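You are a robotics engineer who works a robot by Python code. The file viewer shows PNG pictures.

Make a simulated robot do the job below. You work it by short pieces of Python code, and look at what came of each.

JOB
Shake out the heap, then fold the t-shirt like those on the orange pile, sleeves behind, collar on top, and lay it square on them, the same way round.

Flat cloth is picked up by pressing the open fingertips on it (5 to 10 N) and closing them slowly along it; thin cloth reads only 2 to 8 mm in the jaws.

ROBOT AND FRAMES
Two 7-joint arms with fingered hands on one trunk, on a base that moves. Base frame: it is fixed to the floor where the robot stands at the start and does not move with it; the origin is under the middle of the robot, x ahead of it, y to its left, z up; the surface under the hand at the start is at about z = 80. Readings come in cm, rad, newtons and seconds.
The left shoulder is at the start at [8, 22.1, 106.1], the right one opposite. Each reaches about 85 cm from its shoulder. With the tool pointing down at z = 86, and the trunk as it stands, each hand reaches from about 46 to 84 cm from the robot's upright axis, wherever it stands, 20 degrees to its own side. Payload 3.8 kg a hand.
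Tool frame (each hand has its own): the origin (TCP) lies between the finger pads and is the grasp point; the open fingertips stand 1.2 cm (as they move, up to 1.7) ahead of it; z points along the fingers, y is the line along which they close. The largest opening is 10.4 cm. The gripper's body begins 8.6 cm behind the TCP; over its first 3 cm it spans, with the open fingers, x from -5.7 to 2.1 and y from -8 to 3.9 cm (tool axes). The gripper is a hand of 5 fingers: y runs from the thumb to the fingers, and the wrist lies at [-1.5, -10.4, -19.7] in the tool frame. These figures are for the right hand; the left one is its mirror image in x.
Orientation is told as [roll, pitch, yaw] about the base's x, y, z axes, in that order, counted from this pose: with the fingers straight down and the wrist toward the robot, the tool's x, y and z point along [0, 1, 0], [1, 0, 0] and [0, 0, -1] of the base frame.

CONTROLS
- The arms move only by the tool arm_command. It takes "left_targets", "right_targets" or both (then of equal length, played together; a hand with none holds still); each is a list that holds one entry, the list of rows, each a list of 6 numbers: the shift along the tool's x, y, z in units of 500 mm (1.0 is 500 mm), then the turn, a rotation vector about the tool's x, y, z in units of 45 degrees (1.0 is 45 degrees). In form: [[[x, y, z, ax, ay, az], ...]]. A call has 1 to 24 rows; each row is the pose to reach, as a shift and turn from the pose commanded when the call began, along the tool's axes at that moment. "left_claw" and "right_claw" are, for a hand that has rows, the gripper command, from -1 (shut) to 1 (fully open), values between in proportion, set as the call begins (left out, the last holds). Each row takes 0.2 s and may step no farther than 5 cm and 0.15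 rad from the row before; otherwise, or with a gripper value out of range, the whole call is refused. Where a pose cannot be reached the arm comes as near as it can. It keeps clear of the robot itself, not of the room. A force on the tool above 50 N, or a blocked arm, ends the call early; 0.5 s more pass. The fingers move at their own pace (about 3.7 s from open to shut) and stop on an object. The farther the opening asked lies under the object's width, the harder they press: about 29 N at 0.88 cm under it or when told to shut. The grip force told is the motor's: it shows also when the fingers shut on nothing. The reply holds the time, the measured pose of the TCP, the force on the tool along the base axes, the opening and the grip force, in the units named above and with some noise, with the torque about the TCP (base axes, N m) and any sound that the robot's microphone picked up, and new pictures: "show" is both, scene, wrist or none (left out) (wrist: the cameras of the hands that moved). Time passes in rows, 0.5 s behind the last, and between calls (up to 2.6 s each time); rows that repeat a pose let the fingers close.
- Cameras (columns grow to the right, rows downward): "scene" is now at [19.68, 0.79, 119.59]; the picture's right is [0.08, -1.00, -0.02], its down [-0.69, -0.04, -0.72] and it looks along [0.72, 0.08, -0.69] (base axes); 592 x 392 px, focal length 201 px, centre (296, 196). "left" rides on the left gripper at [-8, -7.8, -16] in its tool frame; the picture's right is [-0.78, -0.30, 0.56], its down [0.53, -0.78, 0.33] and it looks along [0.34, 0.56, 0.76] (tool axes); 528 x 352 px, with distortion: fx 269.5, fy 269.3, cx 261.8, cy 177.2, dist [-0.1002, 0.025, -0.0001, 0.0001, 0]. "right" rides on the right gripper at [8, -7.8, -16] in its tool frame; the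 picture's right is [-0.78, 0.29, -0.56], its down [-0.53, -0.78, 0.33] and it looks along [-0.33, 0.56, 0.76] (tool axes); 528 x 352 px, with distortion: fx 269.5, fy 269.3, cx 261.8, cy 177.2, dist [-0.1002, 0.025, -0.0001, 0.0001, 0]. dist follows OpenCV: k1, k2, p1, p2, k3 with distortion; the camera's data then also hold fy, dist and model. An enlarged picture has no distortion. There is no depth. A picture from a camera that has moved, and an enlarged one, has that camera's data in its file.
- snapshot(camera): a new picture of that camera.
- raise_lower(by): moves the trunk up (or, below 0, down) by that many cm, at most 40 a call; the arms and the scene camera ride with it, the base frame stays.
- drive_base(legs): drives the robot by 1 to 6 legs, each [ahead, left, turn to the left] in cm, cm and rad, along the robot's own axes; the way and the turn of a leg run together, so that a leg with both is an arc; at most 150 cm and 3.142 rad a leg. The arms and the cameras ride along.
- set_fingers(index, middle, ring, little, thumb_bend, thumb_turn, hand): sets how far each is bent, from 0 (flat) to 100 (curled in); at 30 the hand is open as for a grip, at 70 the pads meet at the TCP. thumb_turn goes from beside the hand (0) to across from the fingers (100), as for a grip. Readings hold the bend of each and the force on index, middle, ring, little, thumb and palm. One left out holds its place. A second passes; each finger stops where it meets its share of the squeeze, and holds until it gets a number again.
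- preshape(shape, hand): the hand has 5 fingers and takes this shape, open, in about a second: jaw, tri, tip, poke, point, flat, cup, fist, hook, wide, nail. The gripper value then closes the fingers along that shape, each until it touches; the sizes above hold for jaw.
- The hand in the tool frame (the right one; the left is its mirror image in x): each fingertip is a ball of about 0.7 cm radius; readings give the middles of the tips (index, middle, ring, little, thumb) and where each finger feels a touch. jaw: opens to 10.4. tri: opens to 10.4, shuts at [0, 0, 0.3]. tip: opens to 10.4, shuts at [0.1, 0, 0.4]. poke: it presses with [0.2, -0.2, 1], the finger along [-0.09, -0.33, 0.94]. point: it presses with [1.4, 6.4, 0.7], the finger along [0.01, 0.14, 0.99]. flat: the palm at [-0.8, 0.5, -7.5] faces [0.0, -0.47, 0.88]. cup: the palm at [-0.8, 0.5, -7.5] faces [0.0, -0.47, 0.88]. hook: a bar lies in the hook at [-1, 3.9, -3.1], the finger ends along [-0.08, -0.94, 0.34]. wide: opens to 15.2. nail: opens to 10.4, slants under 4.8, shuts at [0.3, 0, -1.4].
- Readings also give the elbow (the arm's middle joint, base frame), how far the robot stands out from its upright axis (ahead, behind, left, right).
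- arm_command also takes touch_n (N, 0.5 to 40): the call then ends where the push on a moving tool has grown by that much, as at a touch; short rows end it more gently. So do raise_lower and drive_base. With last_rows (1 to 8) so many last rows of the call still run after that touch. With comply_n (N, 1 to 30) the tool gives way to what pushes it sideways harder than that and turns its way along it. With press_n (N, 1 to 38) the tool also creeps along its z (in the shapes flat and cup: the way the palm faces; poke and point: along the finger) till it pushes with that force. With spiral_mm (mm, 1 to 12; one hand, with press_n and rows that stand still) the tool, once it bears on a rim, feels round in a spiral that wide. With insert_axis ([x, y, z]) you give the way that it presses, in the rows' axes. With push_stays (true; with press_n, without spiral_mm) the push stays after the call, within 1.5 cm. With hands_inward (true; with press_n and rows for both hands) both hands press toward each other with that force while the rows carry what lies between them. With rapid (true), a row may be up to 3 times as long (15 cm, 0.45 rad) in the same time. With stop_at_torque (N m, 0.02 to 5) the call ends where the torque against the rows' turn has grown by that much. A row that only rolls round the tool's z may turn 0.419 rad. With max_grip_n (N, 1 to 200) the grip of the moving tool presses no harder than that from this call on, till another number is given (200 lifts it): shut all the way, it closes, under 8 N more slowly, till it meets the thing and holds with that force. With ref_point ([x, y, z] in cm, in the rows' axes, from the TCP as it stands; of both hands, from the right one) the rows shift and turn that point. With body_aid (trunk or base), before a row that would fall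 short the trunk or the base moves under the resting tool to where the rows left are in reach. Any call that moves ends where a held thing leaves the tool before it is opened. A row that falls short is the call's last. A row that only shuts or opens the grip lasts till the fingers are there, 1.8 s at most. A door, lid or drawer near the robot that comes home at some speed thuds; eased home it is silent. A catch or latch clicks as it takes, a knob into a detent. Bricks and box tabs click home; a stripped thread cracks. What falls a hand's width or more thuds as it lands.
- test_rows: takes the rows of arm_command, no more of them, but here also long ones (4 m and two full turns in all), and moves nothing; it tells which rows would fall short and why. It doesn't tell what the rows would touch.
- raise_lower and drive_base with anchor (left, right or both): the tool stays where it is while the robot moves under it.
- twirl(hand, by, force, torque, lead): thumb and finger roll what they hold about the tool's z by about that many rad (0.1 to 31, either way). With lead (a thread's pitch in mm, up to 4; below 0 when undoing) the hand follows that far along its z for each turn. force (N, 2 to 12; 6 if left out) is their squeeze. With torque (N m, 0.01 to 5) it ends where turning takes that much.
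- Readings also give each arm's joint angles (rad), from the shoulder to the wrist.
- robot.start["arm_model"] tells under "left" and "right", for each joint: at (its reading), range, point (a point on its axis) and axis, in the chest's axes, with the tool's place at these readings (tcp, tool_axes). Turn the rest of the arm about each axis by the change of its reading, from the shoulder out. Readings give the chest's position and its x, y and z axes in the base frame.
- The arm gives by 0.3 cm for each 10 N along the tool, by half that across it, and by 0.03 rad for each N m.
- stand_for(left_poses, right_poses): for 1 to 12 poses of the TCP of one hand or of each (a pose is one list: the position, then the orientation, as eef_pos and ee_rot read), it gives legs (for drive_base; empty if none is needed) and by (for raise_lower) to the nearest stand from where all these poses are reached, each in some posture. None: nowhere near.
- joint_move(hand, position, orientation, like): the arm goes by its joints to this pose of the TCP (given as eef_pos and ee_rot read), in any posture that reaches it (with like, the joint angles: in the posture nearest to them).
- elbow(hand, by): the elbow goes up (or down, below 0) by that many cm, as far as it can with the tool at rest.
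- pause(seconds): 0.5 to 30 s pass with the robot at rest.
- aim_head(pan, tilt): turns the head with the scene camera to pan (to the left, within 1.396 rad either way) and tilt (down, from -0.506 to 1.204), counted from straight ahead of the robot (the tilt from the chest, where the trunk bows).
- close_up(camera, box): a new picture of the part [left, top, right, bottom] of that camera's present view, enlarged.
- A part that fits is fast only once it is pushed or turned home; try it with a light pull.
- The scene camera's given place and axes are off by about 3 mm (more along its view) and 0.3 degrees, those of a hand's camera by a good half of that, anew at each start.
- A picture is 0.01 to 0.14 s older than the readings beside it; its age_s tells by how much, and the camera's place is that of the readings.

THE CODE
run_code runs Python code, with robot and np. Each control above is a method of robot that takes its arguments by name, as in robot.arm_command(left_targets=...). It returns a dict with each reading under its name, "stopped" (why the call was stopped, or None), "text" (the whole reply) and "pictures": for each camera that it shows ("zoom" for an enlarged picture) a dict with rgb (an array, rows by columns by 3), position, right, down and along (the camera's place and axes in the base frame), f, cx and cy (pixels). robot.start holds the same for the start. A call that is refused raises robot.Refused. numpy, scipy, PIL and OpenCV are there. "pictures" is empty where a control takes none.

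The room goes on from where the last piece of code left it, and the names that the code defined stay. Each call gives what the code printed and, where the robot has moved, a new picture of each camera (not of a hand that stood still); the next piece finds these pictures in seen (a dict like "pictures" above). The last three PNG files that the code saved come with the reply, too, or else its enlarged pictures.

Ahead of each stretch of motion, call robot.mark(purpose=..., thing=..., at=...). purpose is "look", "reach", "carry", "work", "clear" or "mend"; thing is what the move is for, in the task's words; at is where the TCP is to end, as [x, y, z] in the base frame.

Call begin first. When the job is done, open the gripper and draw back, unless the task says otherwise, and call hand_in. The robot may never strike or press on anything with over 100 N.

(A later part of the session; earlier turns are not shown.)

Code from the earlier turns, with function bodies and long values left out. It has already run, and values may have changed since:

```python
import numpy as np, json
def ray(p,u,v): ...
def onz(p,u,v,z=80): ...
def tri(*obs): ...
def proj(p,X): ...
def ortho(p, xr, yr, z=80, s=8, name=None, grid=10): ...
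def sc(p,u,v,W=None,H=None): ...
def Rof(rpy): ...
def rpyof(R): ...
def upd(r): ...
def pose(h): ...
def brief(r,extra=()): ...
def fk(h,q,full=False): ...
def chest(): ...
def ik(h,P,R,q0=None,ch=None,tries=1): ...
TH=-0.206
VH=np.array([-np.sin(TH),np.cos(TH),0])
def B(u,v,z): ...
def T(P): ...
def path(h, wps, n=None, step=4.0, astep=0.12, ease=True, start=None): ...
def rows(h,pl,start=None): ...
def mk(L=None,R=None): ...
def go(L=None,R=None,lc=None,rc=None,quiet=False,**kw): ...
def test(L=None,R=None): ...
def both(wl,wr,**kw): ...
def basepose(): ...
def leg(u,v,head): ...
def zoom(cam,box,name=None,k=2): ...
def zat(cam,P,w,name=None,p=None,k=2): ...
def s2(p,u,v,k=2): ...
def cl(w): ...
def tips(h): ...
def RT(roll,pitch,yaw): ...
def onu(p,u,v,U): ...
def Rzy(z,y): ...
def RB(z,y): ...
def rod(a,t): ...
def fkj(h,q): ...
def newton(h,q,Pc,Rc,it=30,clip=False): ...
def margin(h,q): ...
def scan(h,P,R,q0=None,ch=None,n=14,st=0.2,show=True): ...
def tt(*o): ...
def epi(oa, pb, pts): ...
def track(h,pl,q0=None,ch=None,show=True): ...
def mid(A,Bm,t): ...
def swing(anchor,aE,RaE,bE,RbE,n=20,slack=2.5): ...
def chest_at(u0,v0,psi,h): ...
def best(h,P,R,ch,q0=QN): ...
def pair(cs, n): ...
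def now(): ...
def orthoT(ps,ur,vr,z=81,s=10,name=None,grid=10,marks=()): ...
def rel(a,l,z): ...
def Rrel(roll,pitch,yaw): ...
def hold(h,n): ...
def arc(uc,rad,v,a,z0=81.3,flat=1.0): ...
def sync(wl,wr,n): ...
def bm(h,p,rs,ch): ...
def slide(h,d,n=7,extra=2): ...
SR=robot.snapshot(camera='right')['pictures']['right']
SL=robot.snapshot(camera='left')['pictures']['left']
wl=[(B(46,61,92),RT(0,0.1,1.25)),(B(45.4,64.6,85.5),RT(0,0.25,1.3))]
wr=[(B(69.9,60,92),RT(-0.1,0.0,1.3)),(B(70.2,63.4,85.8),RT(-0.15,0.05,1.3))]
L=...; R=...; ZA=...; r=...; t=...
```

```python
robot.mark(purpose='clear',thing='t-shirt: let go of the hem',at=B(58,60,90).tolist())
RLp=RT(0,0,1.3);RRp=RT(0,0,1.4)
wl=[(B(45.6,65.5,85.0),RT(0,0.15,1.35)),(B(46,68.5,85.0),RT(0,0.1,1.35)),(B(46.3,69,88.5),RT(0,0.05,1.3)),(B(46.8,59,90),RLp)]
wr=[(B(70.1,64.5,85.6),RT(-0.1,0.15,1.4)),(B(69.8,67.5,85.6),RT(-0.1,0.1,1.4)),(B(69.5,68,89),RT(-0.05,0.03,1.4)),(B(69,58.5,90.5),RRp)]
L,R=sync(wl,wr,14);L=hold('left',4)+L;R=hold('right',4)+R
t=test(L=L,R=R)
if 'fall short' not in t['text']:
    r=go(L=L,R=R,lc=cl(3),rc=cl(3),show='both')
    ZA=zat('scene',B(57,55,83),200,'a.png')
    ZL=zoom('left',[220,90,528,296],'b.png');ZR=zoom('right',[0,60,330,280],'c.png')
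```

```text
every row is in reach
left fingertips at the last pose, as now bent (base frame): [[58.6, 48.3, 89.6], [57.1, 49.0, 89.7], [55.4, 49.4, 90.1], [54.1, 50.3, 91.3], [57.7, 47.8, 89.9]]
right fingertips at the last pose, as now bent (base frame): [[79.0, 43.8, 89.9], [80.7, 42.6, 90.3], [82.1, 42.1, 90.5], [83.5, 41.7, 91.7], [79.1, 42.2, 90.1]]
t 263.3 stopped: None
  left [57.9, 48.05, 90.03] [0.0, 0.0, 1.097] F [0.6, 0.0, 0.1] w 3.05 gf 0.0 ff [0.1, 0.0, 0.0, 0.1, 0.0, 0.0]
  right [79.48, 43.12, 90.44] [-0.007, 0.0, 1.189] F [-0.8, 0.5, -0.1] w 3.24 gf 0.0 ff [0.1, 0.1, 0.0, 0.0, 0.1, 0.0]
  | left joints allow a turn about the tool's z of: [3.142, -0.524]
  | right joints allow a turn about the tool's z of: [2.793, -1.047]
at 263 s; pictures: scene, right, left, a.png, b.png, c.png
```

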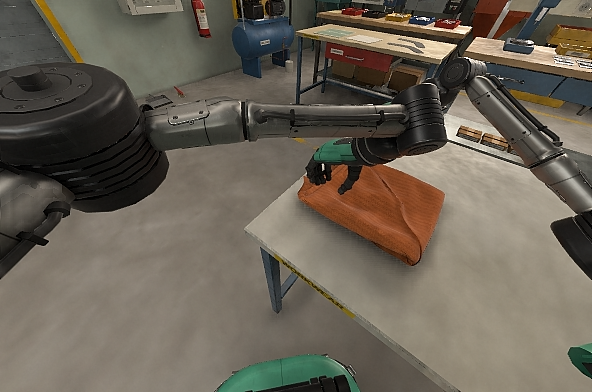

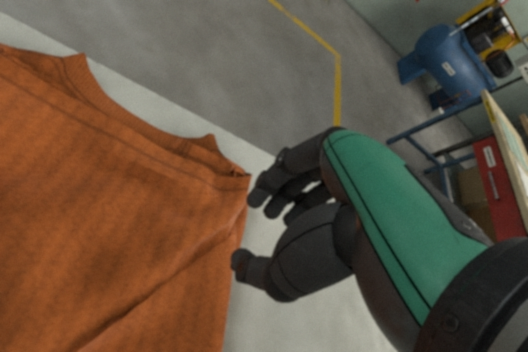

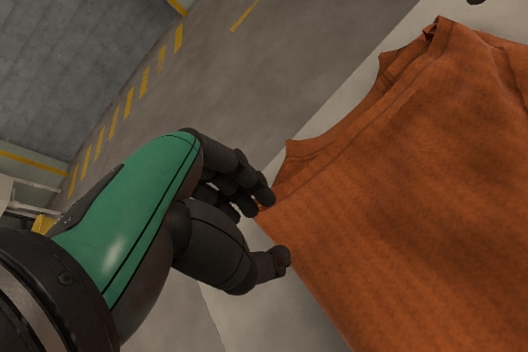

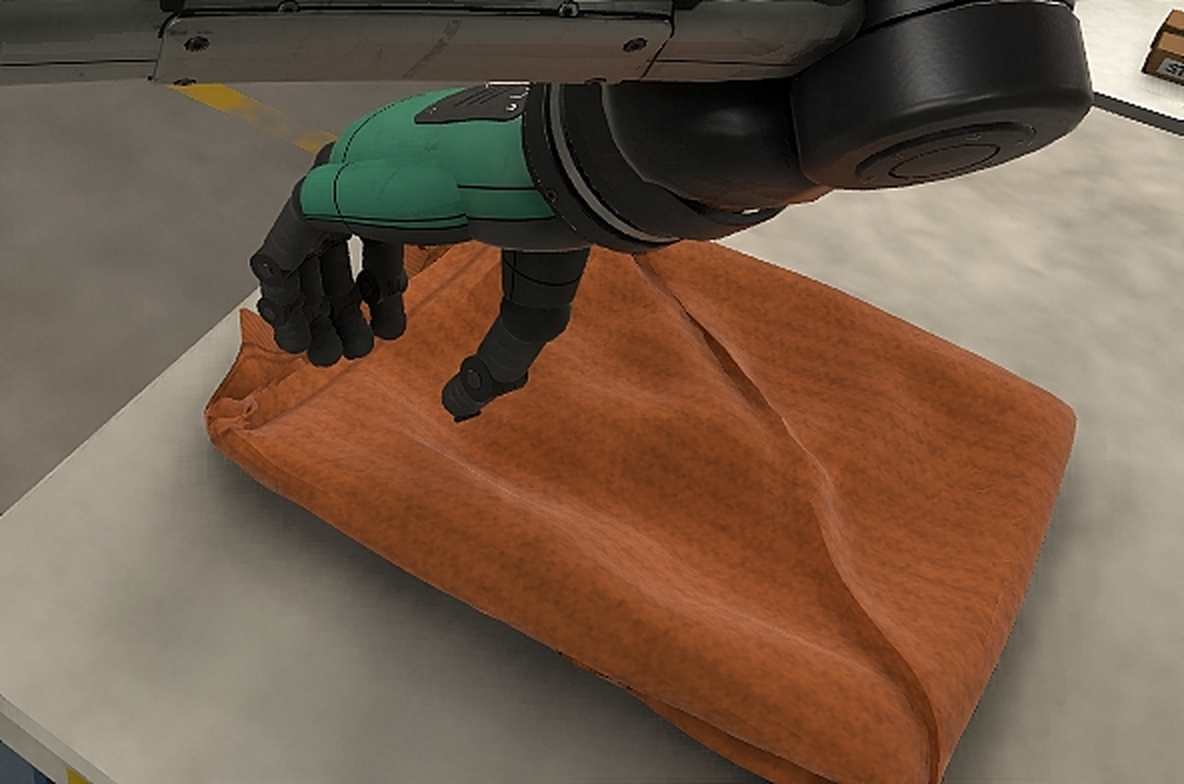

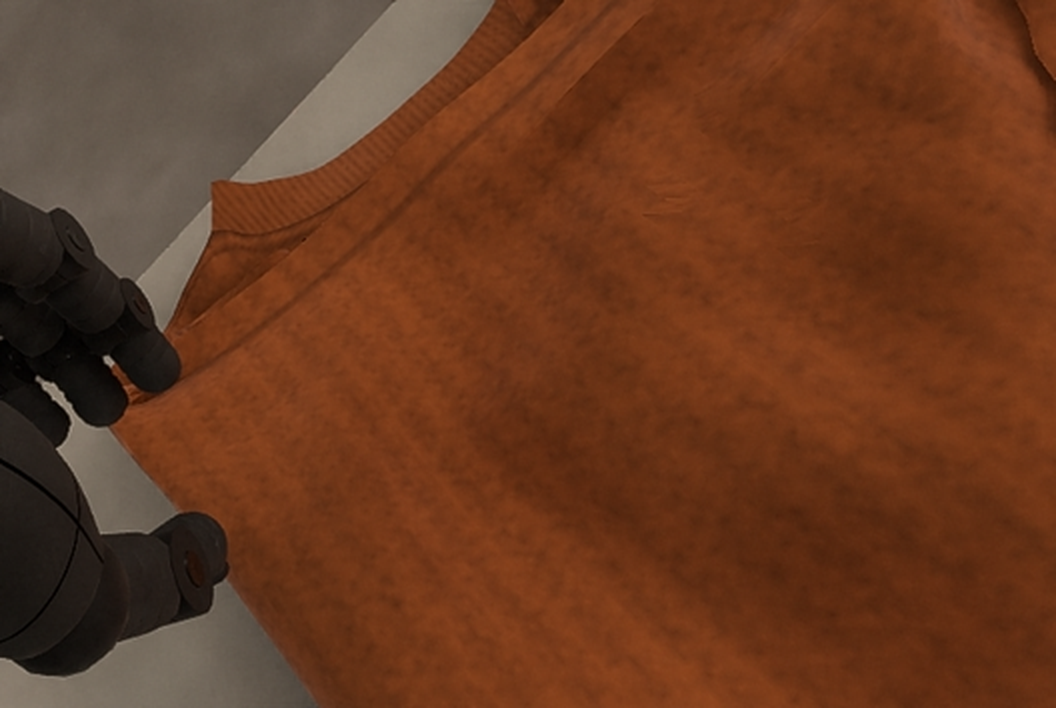

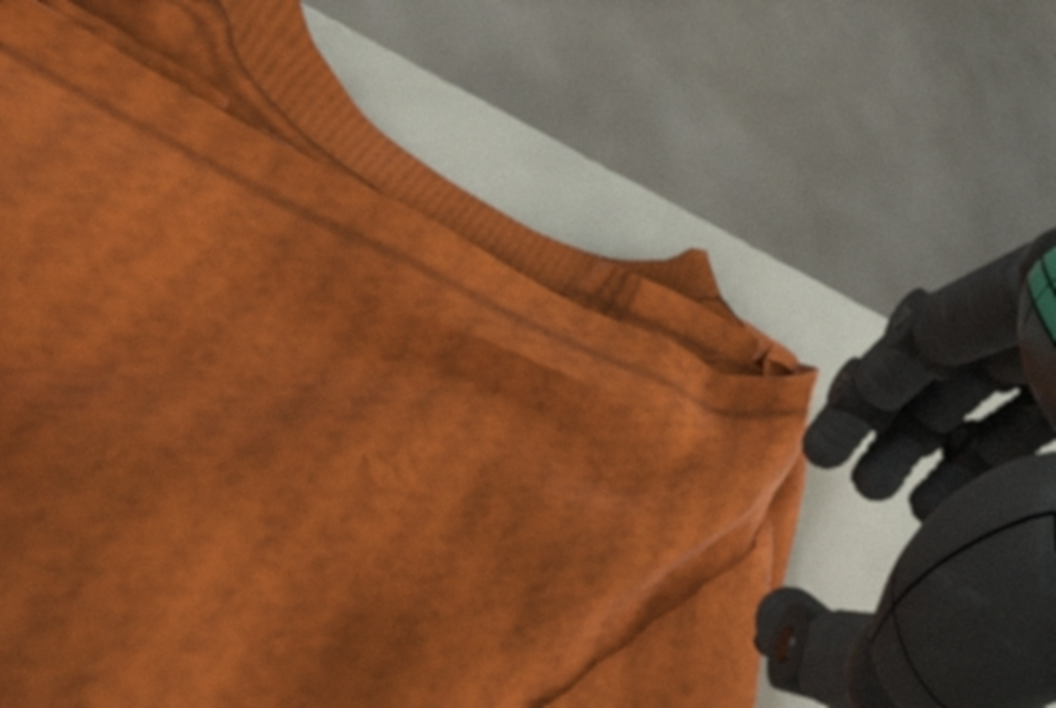

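```python
robot.mark(purpose='work',thing='folded t-shirt: slide its collar end over the table edge',at=B(58,68,82).tolist())
L,R=both([(B(47,57.3,81.8),RLp)],[(B(68.8,57.3,82.6),RRp)],step=1.8)
t=test(L=L+path('left',[(B(47,68,81.8),RLp)],start=L[-1],n=4),R=R+path('right',[(B(68.8,68,82.6),RRp)],start=R[-1],n=4))
if 'fall short' not in t['text']:
    r=go(L=L,R=R,quiet=True)
    r=go(L=hold('left',6),R=hold('right',6),press_n=4)
    L=path('left',[(pose('left')[0]+4*VH,pose('left')[1])],n=5,ease=False);R=path('right',[(pose('right')[0]+4*VH,pose('right')[1])],n=5,ease=False)
    r=go(L=L,R=R,press_n=4,show='both')
    ZA=zat('scene',B(57,55,83),220,'a.png')
    ZL=zoom('left',[220,90,528,296],'b.png');ZR=zoom('right',[0,60,330,280],'c.png')
```

```text
every row is in reach
left fingertips at the last pose, as now bent (base frame): [[61.4, 58.8, 81.4], [59.9, 59.6, 81.5], [58.5, 60.4, 81.9], [57.3, 61.2, 83.2], [58.8, 55.0, 81.5]]
right fingertips at the last pose, as now bent (base frame): [[81.4, 54.8, 82.2], [83.0, 54.2, 82.2], [84.5, 53.6, 82.6], [86.1, 53.3, 83.8], [80.4, 50.4, 82.3]]
t 266.6 stopped: None
  left [57.61, 46.56, 81.8] [-0.003, 0.0, 1.097] F [0.6, -0.8, 3.8] w 3.14 gf 0.1 ff [0.0, 0.1, 0.0, 0.0, 0.0, 0.0]
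  right [78.99, 42.06, 82.66] [0.005, -0.003, 1.197] F [-0.3, 0.7, 4.0] w 2.38 gf 0.6 ff [0.0, 0.0, 0.0, 0.1, 0.0, 0.1]
  | left joints allow a turn about the tool's z of: [3.142, -0.349]
  | right joints allow a turn about the tool's z of: [2.793, -1.047]
t 268.2 stopped: None
  left [58.4, 50.44, 81.78] [0.005, -0.003, 1.094] F [0.1, -1.8, 2.8] w 3.1 gf 0.2 ff [0.1, 0.1, 0.0, 0.0, 0.0, 0.0]
  right [79.81, 45.87, 82.63] [0.007, 0.0, 1.196] F [-0.7, -0.6, 3.6] w 2.39 gf 0.9 ff [0.0, 0.1, 0.0, 0.1, 0.0, 0.0]
  | left joints allow a turn about the tool's z of: [3.142, -0.524]
  | right joints allow a turn about the tool's z of: [2.618, -0.873]
at 268 s; pictures: scene, right, left, a.png, b.png, c.png
```

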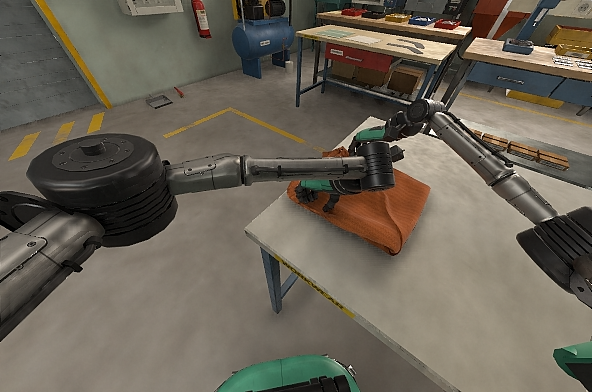

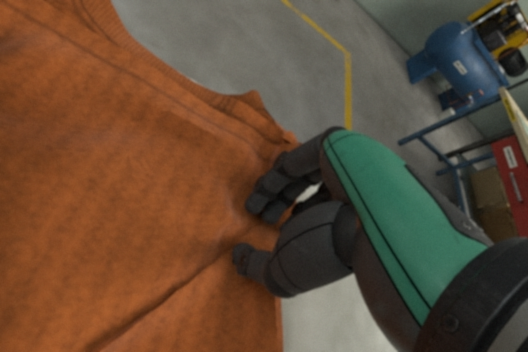

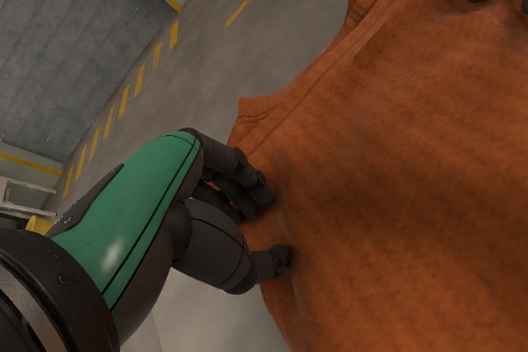

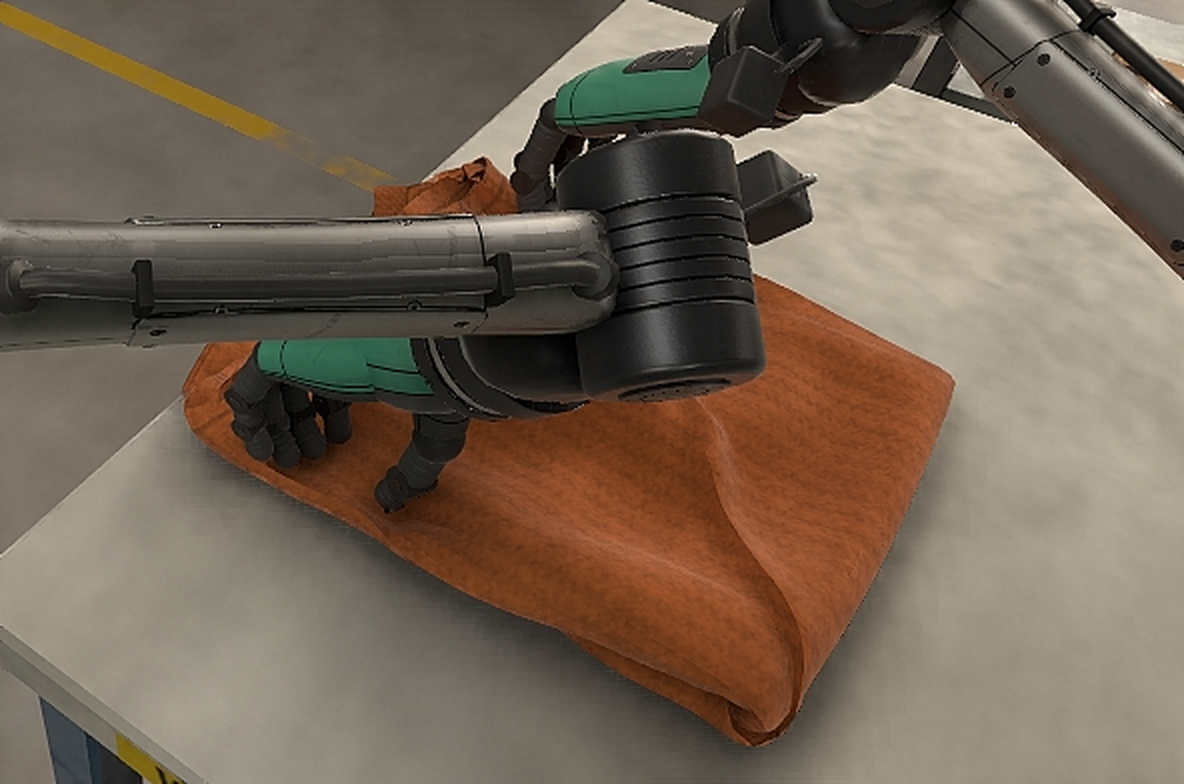

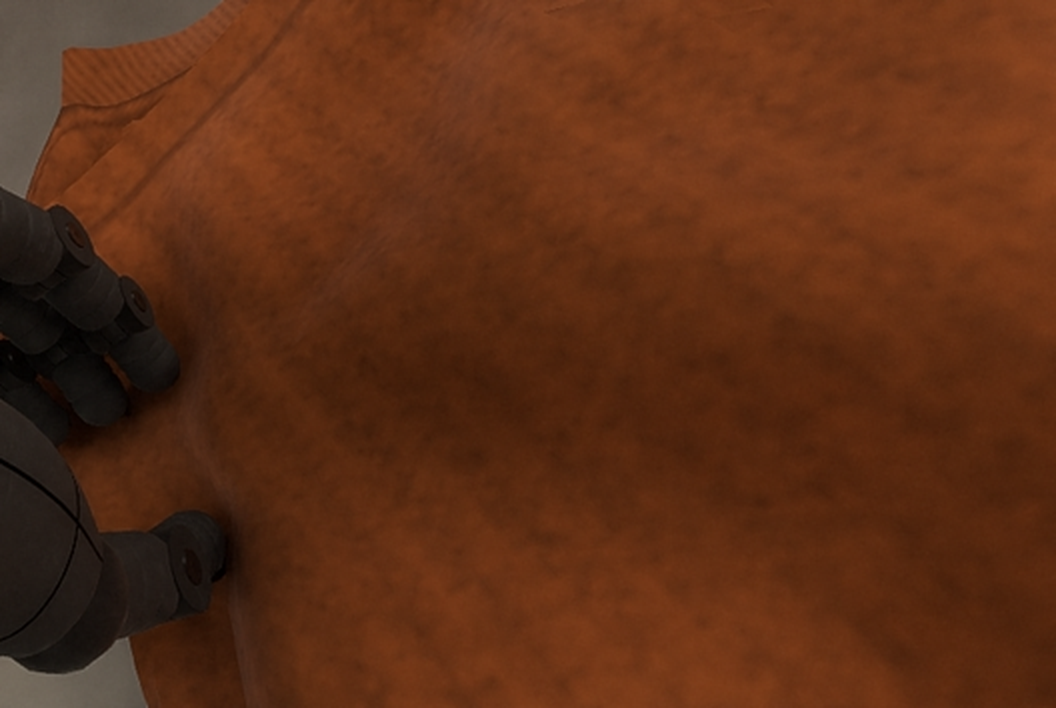

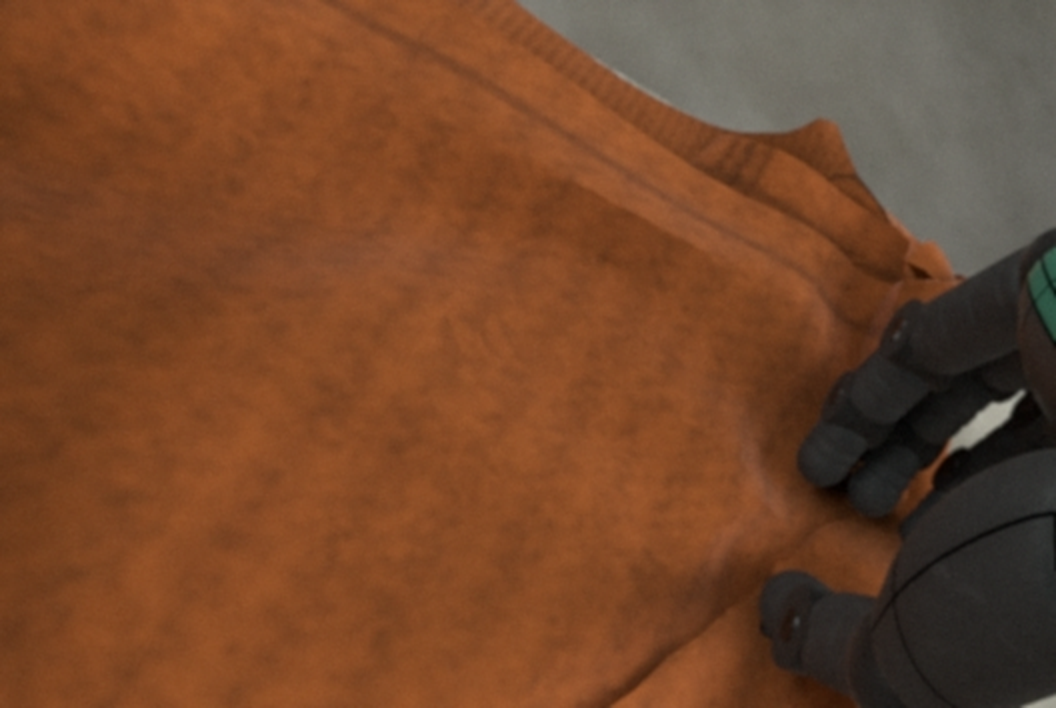

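```python
L=path('left',[(pose('left')[0]+6.7*VH,pose('left')[1])],n=8,ease=False);R=path('right',[(pose('right')[0]+6.7*VH,pose('right')[1])],n=8,ease=False)
r=go(L=L,R=R,press_n=4)
print(T(pose('left')[0]),T(pose('right')[0]))
robot.mark(purpose='clear',thing='folded t-shirt',at=B(58,68,100).tolist())
a=T(pose('left')[0]);b=T(pose('right')[0])
L,R=both([(B(a[0],a[1],87),RLp),(rel(52,13,104),Rrel(0,-0.2,0.1))],[(B(b[0],b[1],88),RRp),(rel(52,-28,104),Rrel(0,-0.2,0))],step=3.2)
t=test(L=L,R=R)
if 'fall short' not in t['text']:
    r=go(L=L,R=R,lc=cl(6),rc=cl(6),show='both')
    ZA=zat('scene',B(57,62,83),200,'a.png')
    orthoT([r['pictures']['scene'],ZA],(30,85),(35,90),z=83,s=14,name='b.png')
```

```text
t 270.3 stopped: None
  left [59.83, 57.02, 81.69] [0.004, -0.005, 1.094] F [0.4, -1.2, 4.0] w 3.0 gf 0.1 ff [0.0, 0.1, 0.0, 0.0, 0.0, 0.0]
  right [81.16, 52.48, 82.62] [0.009, 0.002, 1.197] F [-1.0, -1.0, 3.6] w 2.39 gf 0.8 ff [0.1, 0.1, 0.1, 0.0, 0.0, 0.0]
  | left joints allow a turn about the tool's z of: [2.793, -0.873]
  | right joints allow a turn about the tool's z of: [2.094, -0.524]
[46.90179029 68.05241632 81.69      ] [68.70944794 67.97137459 82.62      ]
every row is in reach
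left fingertips at the last pose, as now bent (base frame): [[47.5, 75.9, 103.8], [46.4, 77.2, 103.8], [45.4, 78.4, 104.2], [44.4, 79.5, 105.5], [43.7, 73.5, 103.0]]
right fingertips at the last pose, as now bent (base frame): [[69.3, 42.2, 103.8], [70.3, 40.8, 103.8], [70.8, 39.2, 104.0], [71.5, 37.9, 105.2], [66.7, 39.7, 103.0]]
t 273.6 stopped: None
  left [45.31, 74.87, 103.75] [-0.002, -0.195, 0.694] F [1.0, 0.2, 0.4] w 6.0 gf 0.0 ff [0.1, 0.0, 0.0, 0.1, 0.1, 0.1]
  right [68.14, 40.67, 103.72] [0.0, -0.206, 0.59] F [-0.4, 0.4, 0.2] w 6.01 gf 0.0 ff [0.0, 0.1, 0.1, 0.0, 0.0, 0.0]
  | left joints allow a turn about the tool's z of: [3.84, -2.269]
  | right joints allow a turn about the tool's z of: [2.443, -3.491]
at 274 s; pictures: scene, right, left, a.png, b.png
```

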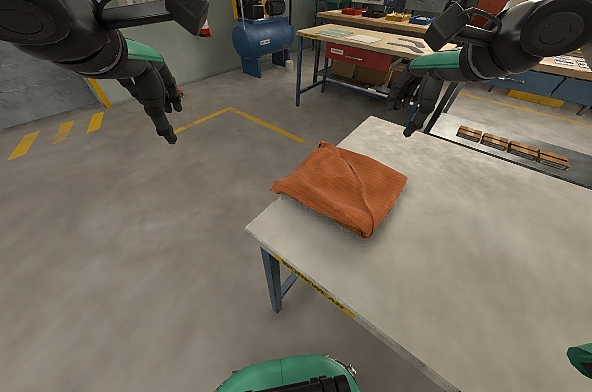

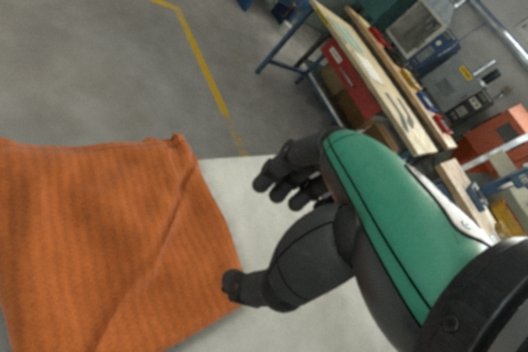

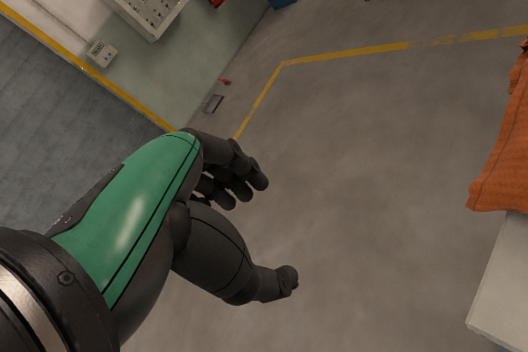

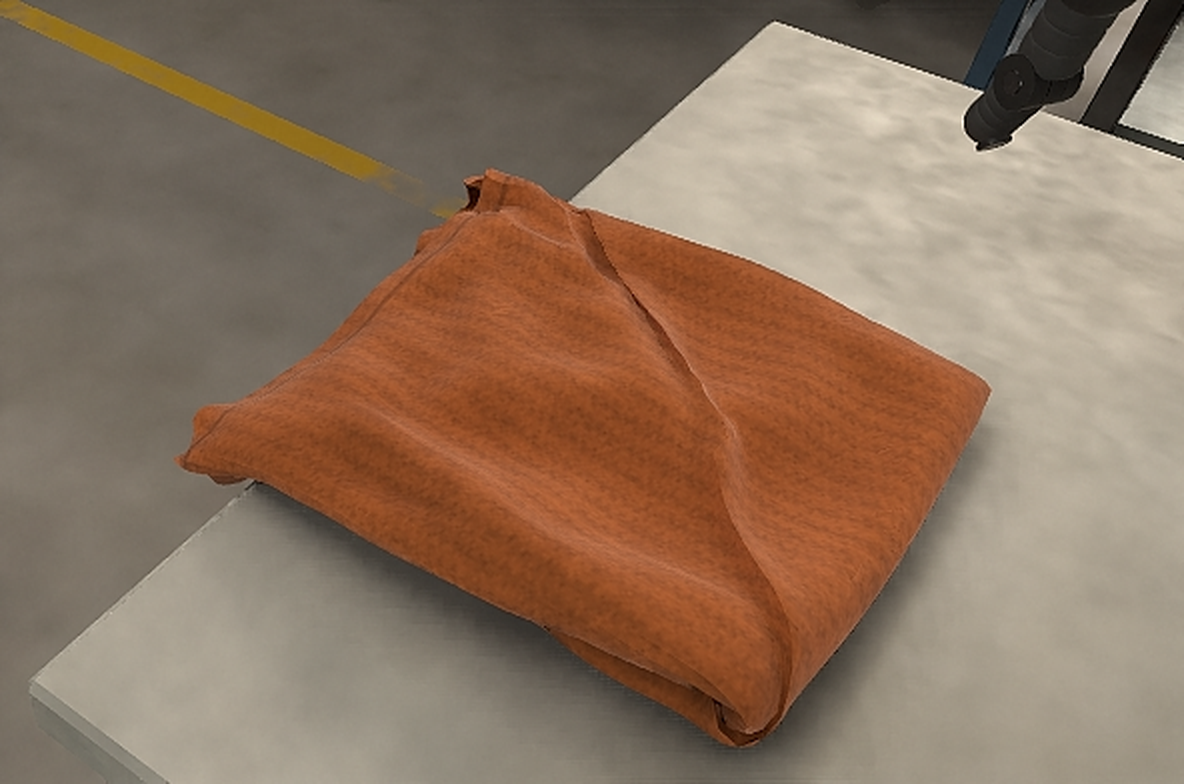

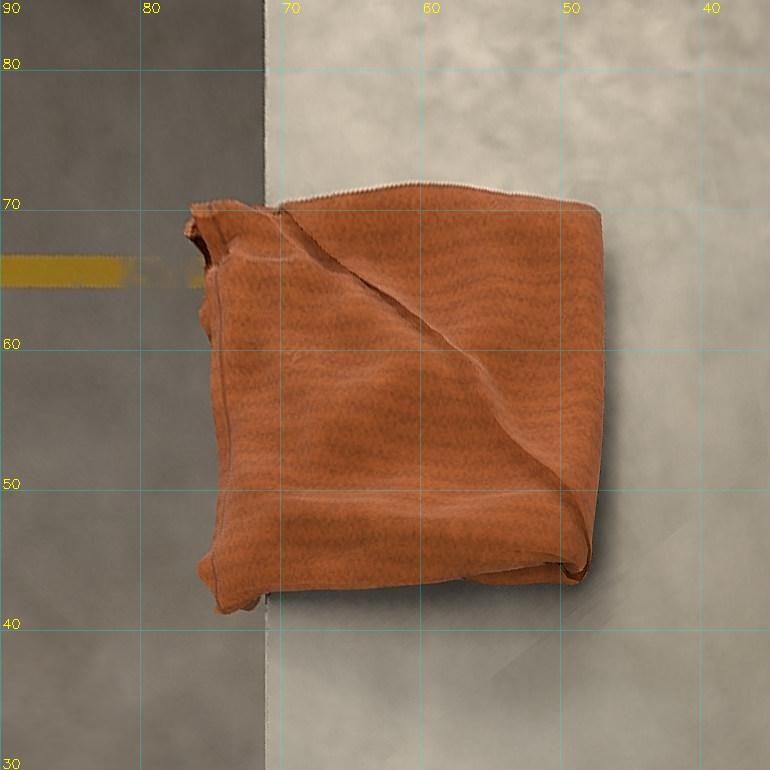

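```python
robot.mark(purpose='look',thing='floor round the table end',at=pose('left')[0].tolist())
r=upd(robot.aim_head(pan=1.0,tilt=0.5));SF=r['pictures']['scene']
orthoT([SF],(-100,130),(20,240),z=0,s=3,name='a.png',grid=20)
for u0,v0,psi in [(57,132,-1.57),(40,128,-1.3),(25,124,-1.1),(15,120,-0.95),(8,116,-0.85)]:
    ch=chest_at(u0,v0,psi,1.7)
    print((u0,v0,psi),'L',[bm('left',(68.5,v,80.5),[(0,p,y)],ch)[0] for v,p,y in((74,-1.2,-1.57),(74,-1.0,-1.57),(74,-1.1,-1.35),(83,-1.1,-1.5))],'R',[bm('right',(46,v,80.5),[(0,p,y)],ch)[0] for v,p,y in((74,-1.2,-1.57),(74,-1.0,-1.57),(74,-1.1,-1.3),(83,-1.1,-1.3))])
```

```text
(57, 132, -1.57) L [0.68, 0.54, 0.67, 0.39] R [0.68, 0.55, 0.6, 0.36]
(40, 128, -1.3) L [0.69, 0.59, 0.64, 0.39] R [0.69, 0.56, 0.51, 0.36]
(25, 124, -1.1) L [0.97, 0.84, 0.77, 0.61] R [0.5, 0.5, 0.69, 0.61]
(15, 120, -0.95) L [1.2, 1.13, 1.04, 0.89] R [0.33, 0.33, 0.54, 0.45]
(8, 116, -0.85) L [0.89, 1.07, 1.2, 1.14] R [0.16, 0.2, 0.42, 0.27]
at 275 s; pictures: scene, a.png
```

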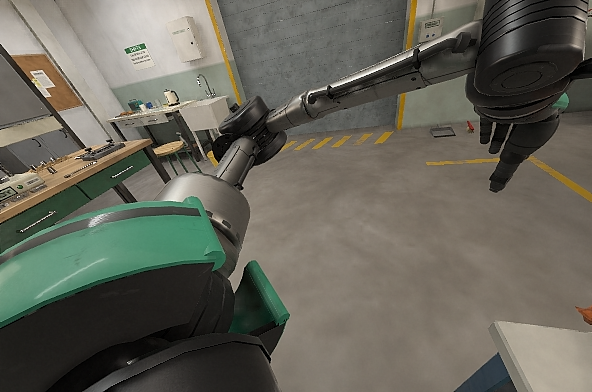

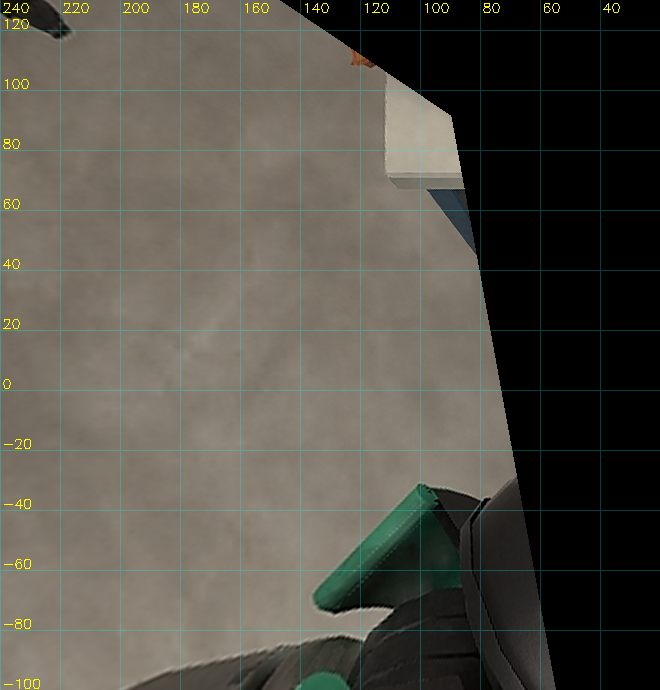

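```python
def legs(wps):
    x,y,h=basepose();out=[]
    for u,v,ps in wps:
        p=B(u,v,0)[:2];d=p-[x,y];dt=TH+ps-h;a=h+dt/2;k=1 if abs(dt)<1e-3 else (dt/2)/np.sin(dt/2)
        out.append([float(k*(np.cos(a)*d[0]+np.sin(a)*d[1])),float(k*(-np.sin(a)*d[0]+np.cos(a)*d[1])),float(dt)]);x,y,h=p[0],p[1],TH+ps
    return out
robot.mark(purpose='reach',thing='folded t-shirt: collar-end corners',at=B(57,74,81).tolist())
r=upd(robot.aim_head(pan=0,tilt=0.55))
lg=legs([(-13,70,0.1),(-2,107,-0.6),(18,121,-1.0)]);print(lg)
r=upd(robot.drive_base(legs=lg));brief(r,('robot x',));print(T([*basepose()[:2],0]),basepose()[2]-TH,T(pose('left')[0]),T(pose('right')[0]))
S12=r['pictures']['scene']
ZA=zat('scene',B(57,72,81),150,'a.png')
```

```text
[[1.148305630685989, 37.86032263229953, -0.701], [1.5352432701346528, 39.37010039364759, -0.7], [3.917211477763457, 24.262442172025374, -0.4]]
t 283.1 stopped: None
  left [72.96, 69.91, 103.86] [0.0, -0.198, -1.114] F [-0.1, -0.8, -0.2] w 6.0 gf 0.1 ff [0.0, 0.0, 0.0, 0.0, 0.1, 0.0]
  right [34.35, 55.77, 103.7] [0.002, -0.206, -1.219] F [0.1, 0.8, 0.2] w 6.01 gf 0.1 ff [0.1, 0.0, 0.0, 0.0, 0.1, 0.1]
  | robot x, y, heading: [42.35, 114.34, -1.219]
[ 18.06678766 120.58502927   0.        ] -1.0130000000000001 [ 57.11758228  83.35557266 103.86      ] [ 22.21619842  61.61701005 103.7       ]
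at 283 s; pictures: scene, right, left, a.png
```

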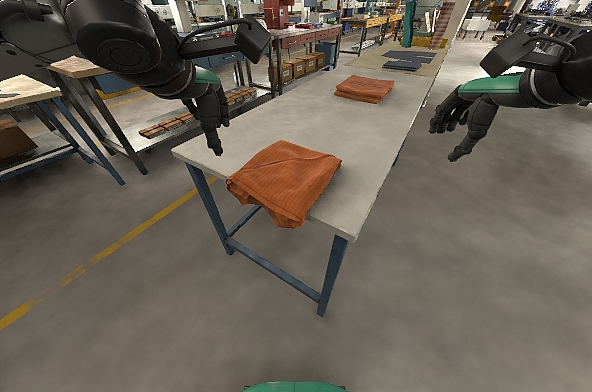

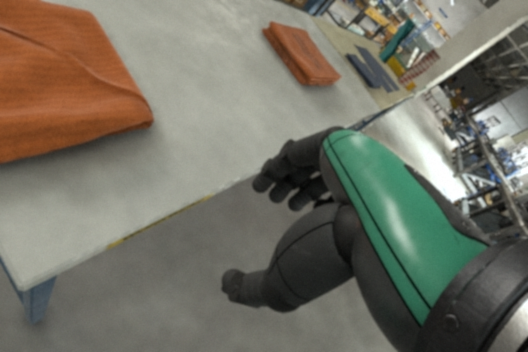

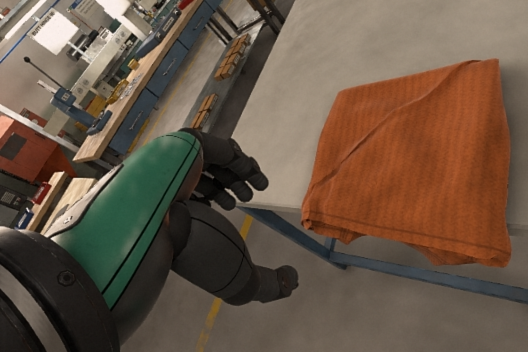

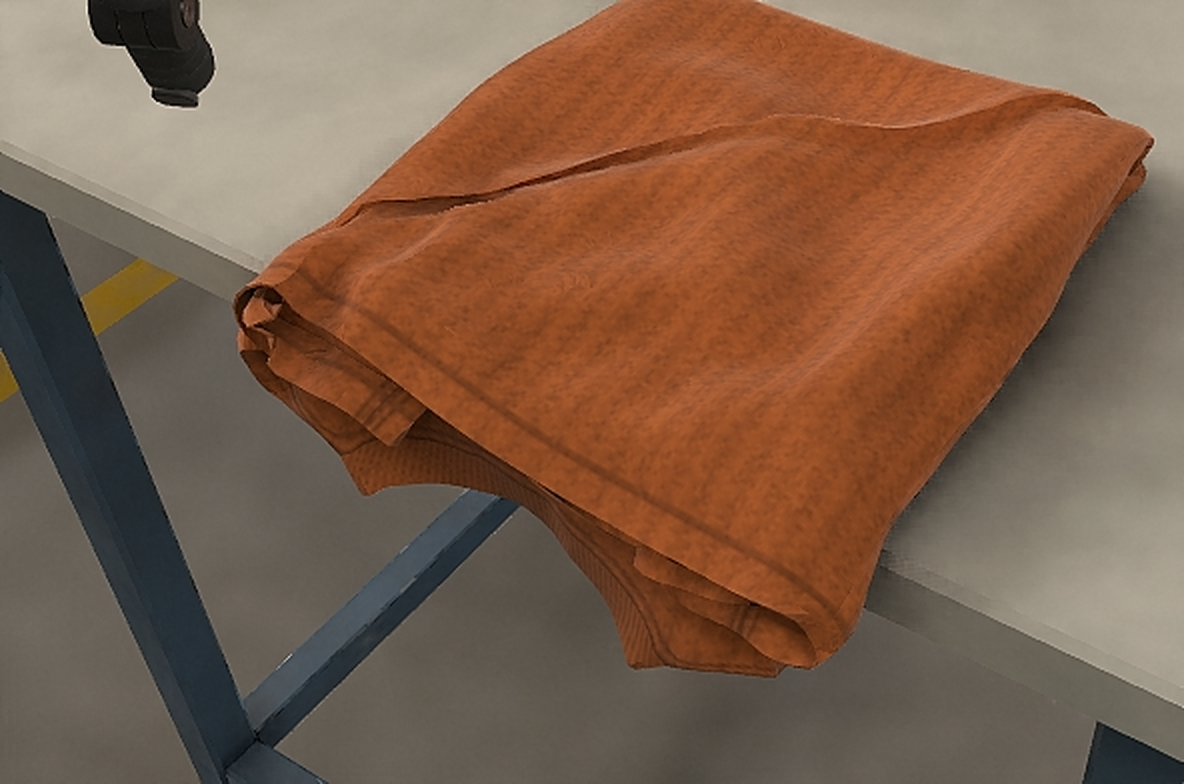

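```python
ZL=zoom('left',[288,160,528,320],'a.png')
ZF=zat('scene',B(68,76,81),60,'b.png');ZN=zat('scene',B(46,76,80),60,'c.png')
```

```text
at 283 s; pictures: a.png, b.png, c.png
```

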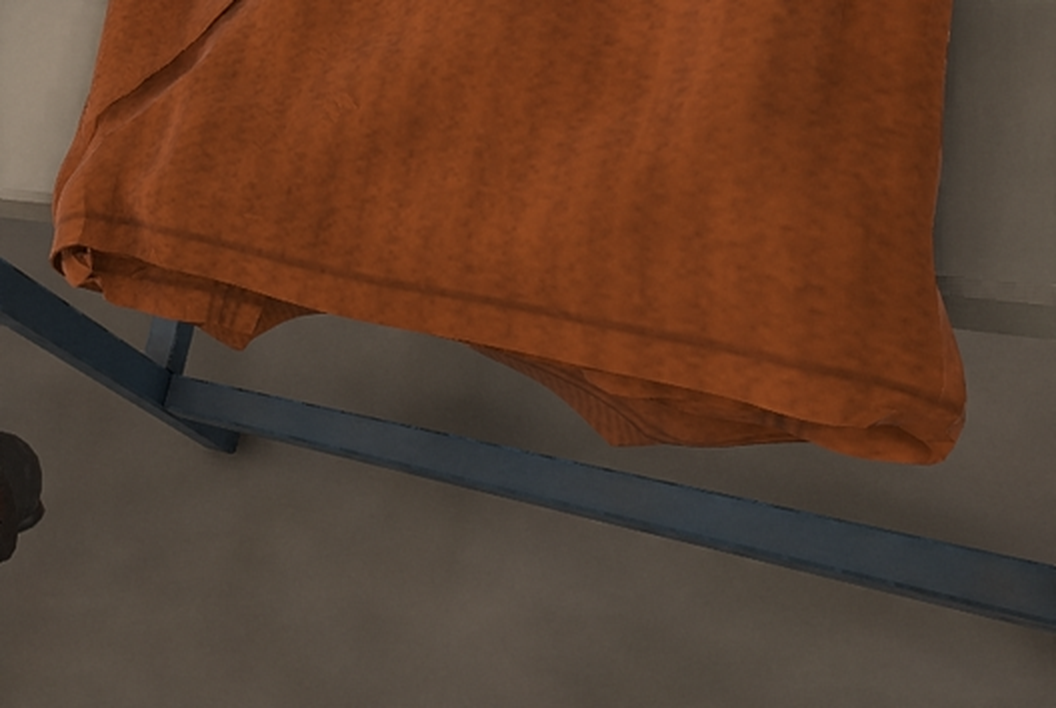

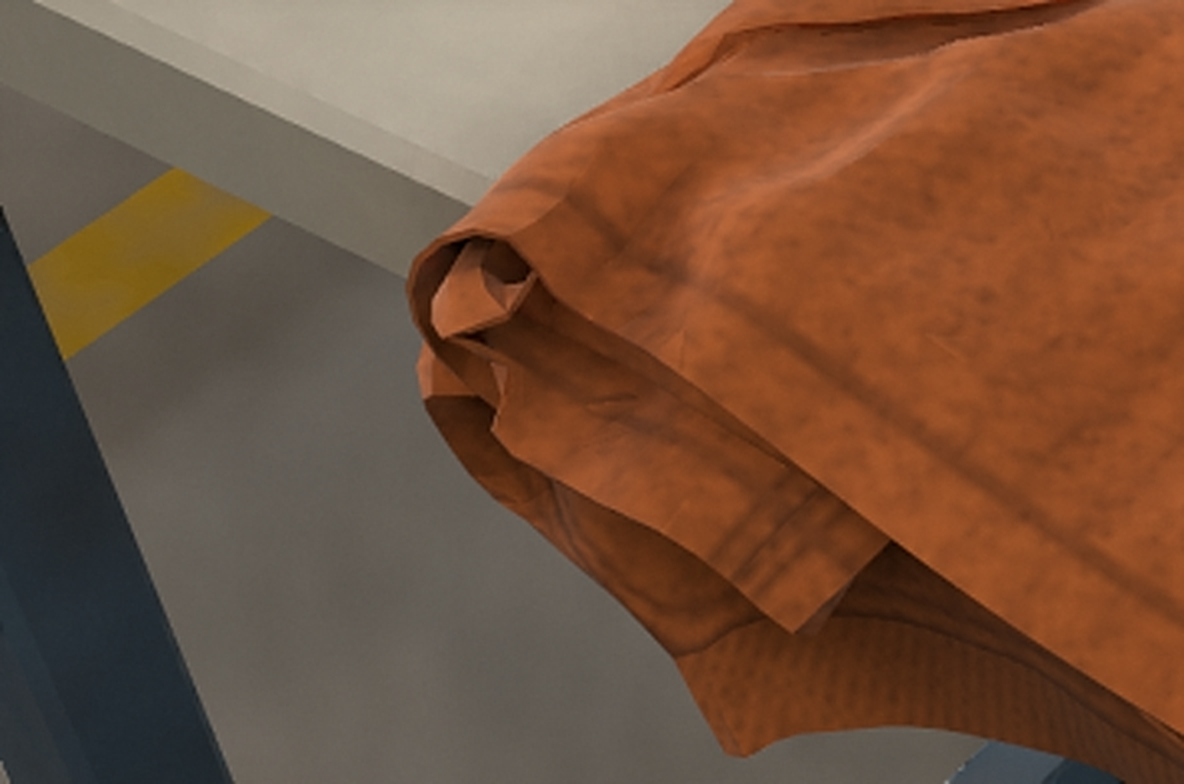

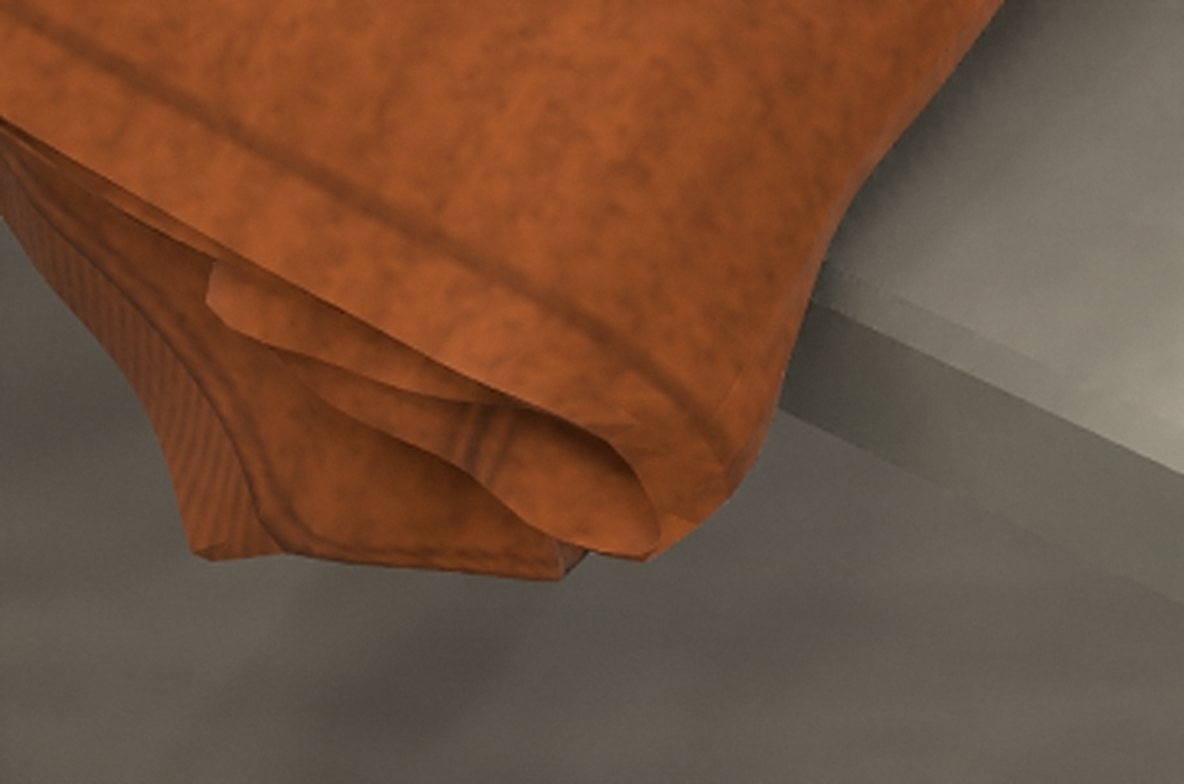

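```python
print('far hem corner',tt(s2(ZF,442,337),s2(ZL,78,287)))
print('far flap tip',tt(s2(ZF,793,632),s2(ZL,252,338)))
print('far neck tip',tt(s2(ZF,738,757),s2(ZL,240,350)))
print('near neck tip',tt(s2(ZN,205,560),s2(ZL,615,446)))
print('near hem corner',tt(s2(ZN,650,560),s2(ZL,940,463)))
print('near hem top',tt(s2(ZN,605,440),s2(ZL,900,430)))
print('edge',[T(onz(*s2(ZN,*q),80.5)).round(1) for q in[(820,300),(1180,470)]],[T(onz(*s2(ZL,*q),80.5)).round(1) for q in[(10,217),(1000,303)]])
def onv(p,u,v,V):
    o,d=ray(p,u,v);return T(o+d*(V-o@VH)/(d@VH))
print('near shoulder',[onv(*s2(ZN,562,580),V).round(1) for V in(75,76,77)],'far shoulder',[onv(*s2(ZF,425,398),V).round(1) for V in(75,76,77)])
RLg=RT(0,-1.15,-1.62);RRg=RT(0,-1.15,-1.45)
L,R=both([(B(67,85,92),RT(0,-0.7,-1.35)),(B(69,83,82),RLg)],[(B(32,80,95),RT(0,-0.6,-1.2)),(B(43,84,85),RT(0,-1.0,-1.4)),(B(45.5,83,81),RRg)],step=3.0)
t=test(L=L,R=R)
if 'fall short' not in t['text']:
    r=go(L=L,R=R,lc=cl(7),rc=cl(7),show='both')
    ZL2=zoom('left',[200,120,470,300],'a.png');ZR2=zoom('right',[60,120,330,300],'b.png')
```

```text
far hem corner ([68.1, 77.7, 83.6], [0.39, 0.39])
far flap tip ([62.1, 77.7, 80.6], [0.27, 0.27])
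far neck tip ([64.7, 77.1, 75.9], [0.35, 0.35])
near neck tip ([51.7, 77.5, 74.3], [0.24, 0.24])
near hem corner ([43.9, 77.5, 79.8], [0.29, 0.29])
near hem top ([44.7, 77.3, 81.7], [0.32, 0.32])
edge [array([44.2, 73.1, 80.5]), array([38.6, 73.2, 80.5])] [array([74.5, 73.9, 80.5]), array([42.6, 73. , 80.5])]
near shoulder [array([47.2, 75. , 74.1]), array([46.6, 76. , 75.7]), array([45.9, 77. , 77.3])] far shoulder [array([73.9, 75. , 77.7]), array([72.3, 76. , 79.1]), array([70.8, 77. , 80.6])]
right hand would fall short: row 4, 5, 6, 7, 8, 9, 10, 11, 12, 13, 14, 15, 16, 17 (row 4: joint 4 at its end (1 is at the shoulder); short by 2.9 cm and 0.052 rad; another posture of the arm reaches the last pose; with body_aid the robot looks for a place from which the rows are in reach)
left fingertips at the last pose, as now bent (base frame): [[83.6, 65.5, 85.3], [85.2, 65.1, 85.1], [86.9, 64.9, 85.2], [88.7, 65.6, 85.9], [85.0, 68.4, 78.3]]
right fingertips at the last pose, as now bent (base frame): [[62.1, 70.1, 84.2], [60.4, 70.2, 84.2], [58.7, 70.7, 84.4], [57.3, 71.8, 85.0], [61.7, 73.3, 77.4]]
at 283 s; pictures: scene
```

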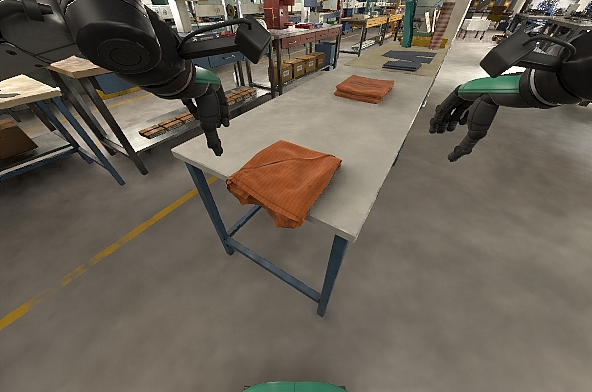

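```python
RLg=RT(0,-1.3,-1.57);RRg=RT(0,-1.3,-1.3)
L,R=both([(B(67,83,93),RT(0,-0.7,-1.35)),(B(69,82.5,81.5),RLg)],[(B(36,69,97),RT(0,-0.6,-1.15)),(B(45,79,89),RT(0,-1.0,-1.25)),(B(46,81,83.5),RT(0,-1.2,-1.3)),(B(46,81.3,79),RRg)],step=3.0)
t=test(L=L,R=R);print(len(L))
if 'fall short' not in t['text']:
    r=go(L=L,R=R,lc=cl(8),rc=cl(9),show='both')
    ZL2=zoom('left',[200,120,470,300],'a.png');ZR2=zoom('right',[60,120,330,300],'b.png')
```

```text
every row is in reach
left fingertips at the last pose, as now bent (base frame): [[83.7, 65.5, 85.0], [85.4, 65.1, 84.9], [87.0, 65.0, 84.9], [88.8, 65.9, 85.5], [84.7, 67.4, 77.7]]
right fingertips at the last pose, as now bent (base frame): [[62.5, 68.9, 82.4], [60.8, 68.8, 82.4], [59.0, 69.0, 82.6], [57.5, 70.0, 83.0], [61.7, 70.9, 75.2]]
17
t 288.8 stopped: None
  left [84.62, 66.61, 81.45] [-0.002, -1.295, -1.771] F [0.2, -0.3, -1.2] w 7.8 gf 0.0 ff [0.1, 0.1, 0.1, 0.0, 0.0, 0.0]
  right [61.79, 70.29, 79.0] [-0.018, -1.297, -1.489] F [-0.1, 0.3, 0.4] w 9.08 gf 0.0 ff [0.1, 0.1, 0.1, 0.0, 0.1, 0.1]
  | left joints allow a turn about the tool's z of: [3.84, -1.571]
  | right joints allow a turn about the tool's z of: [0.873, -4.363]
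at 289 s; pictures: scene, right, left, a.png, b.png
```

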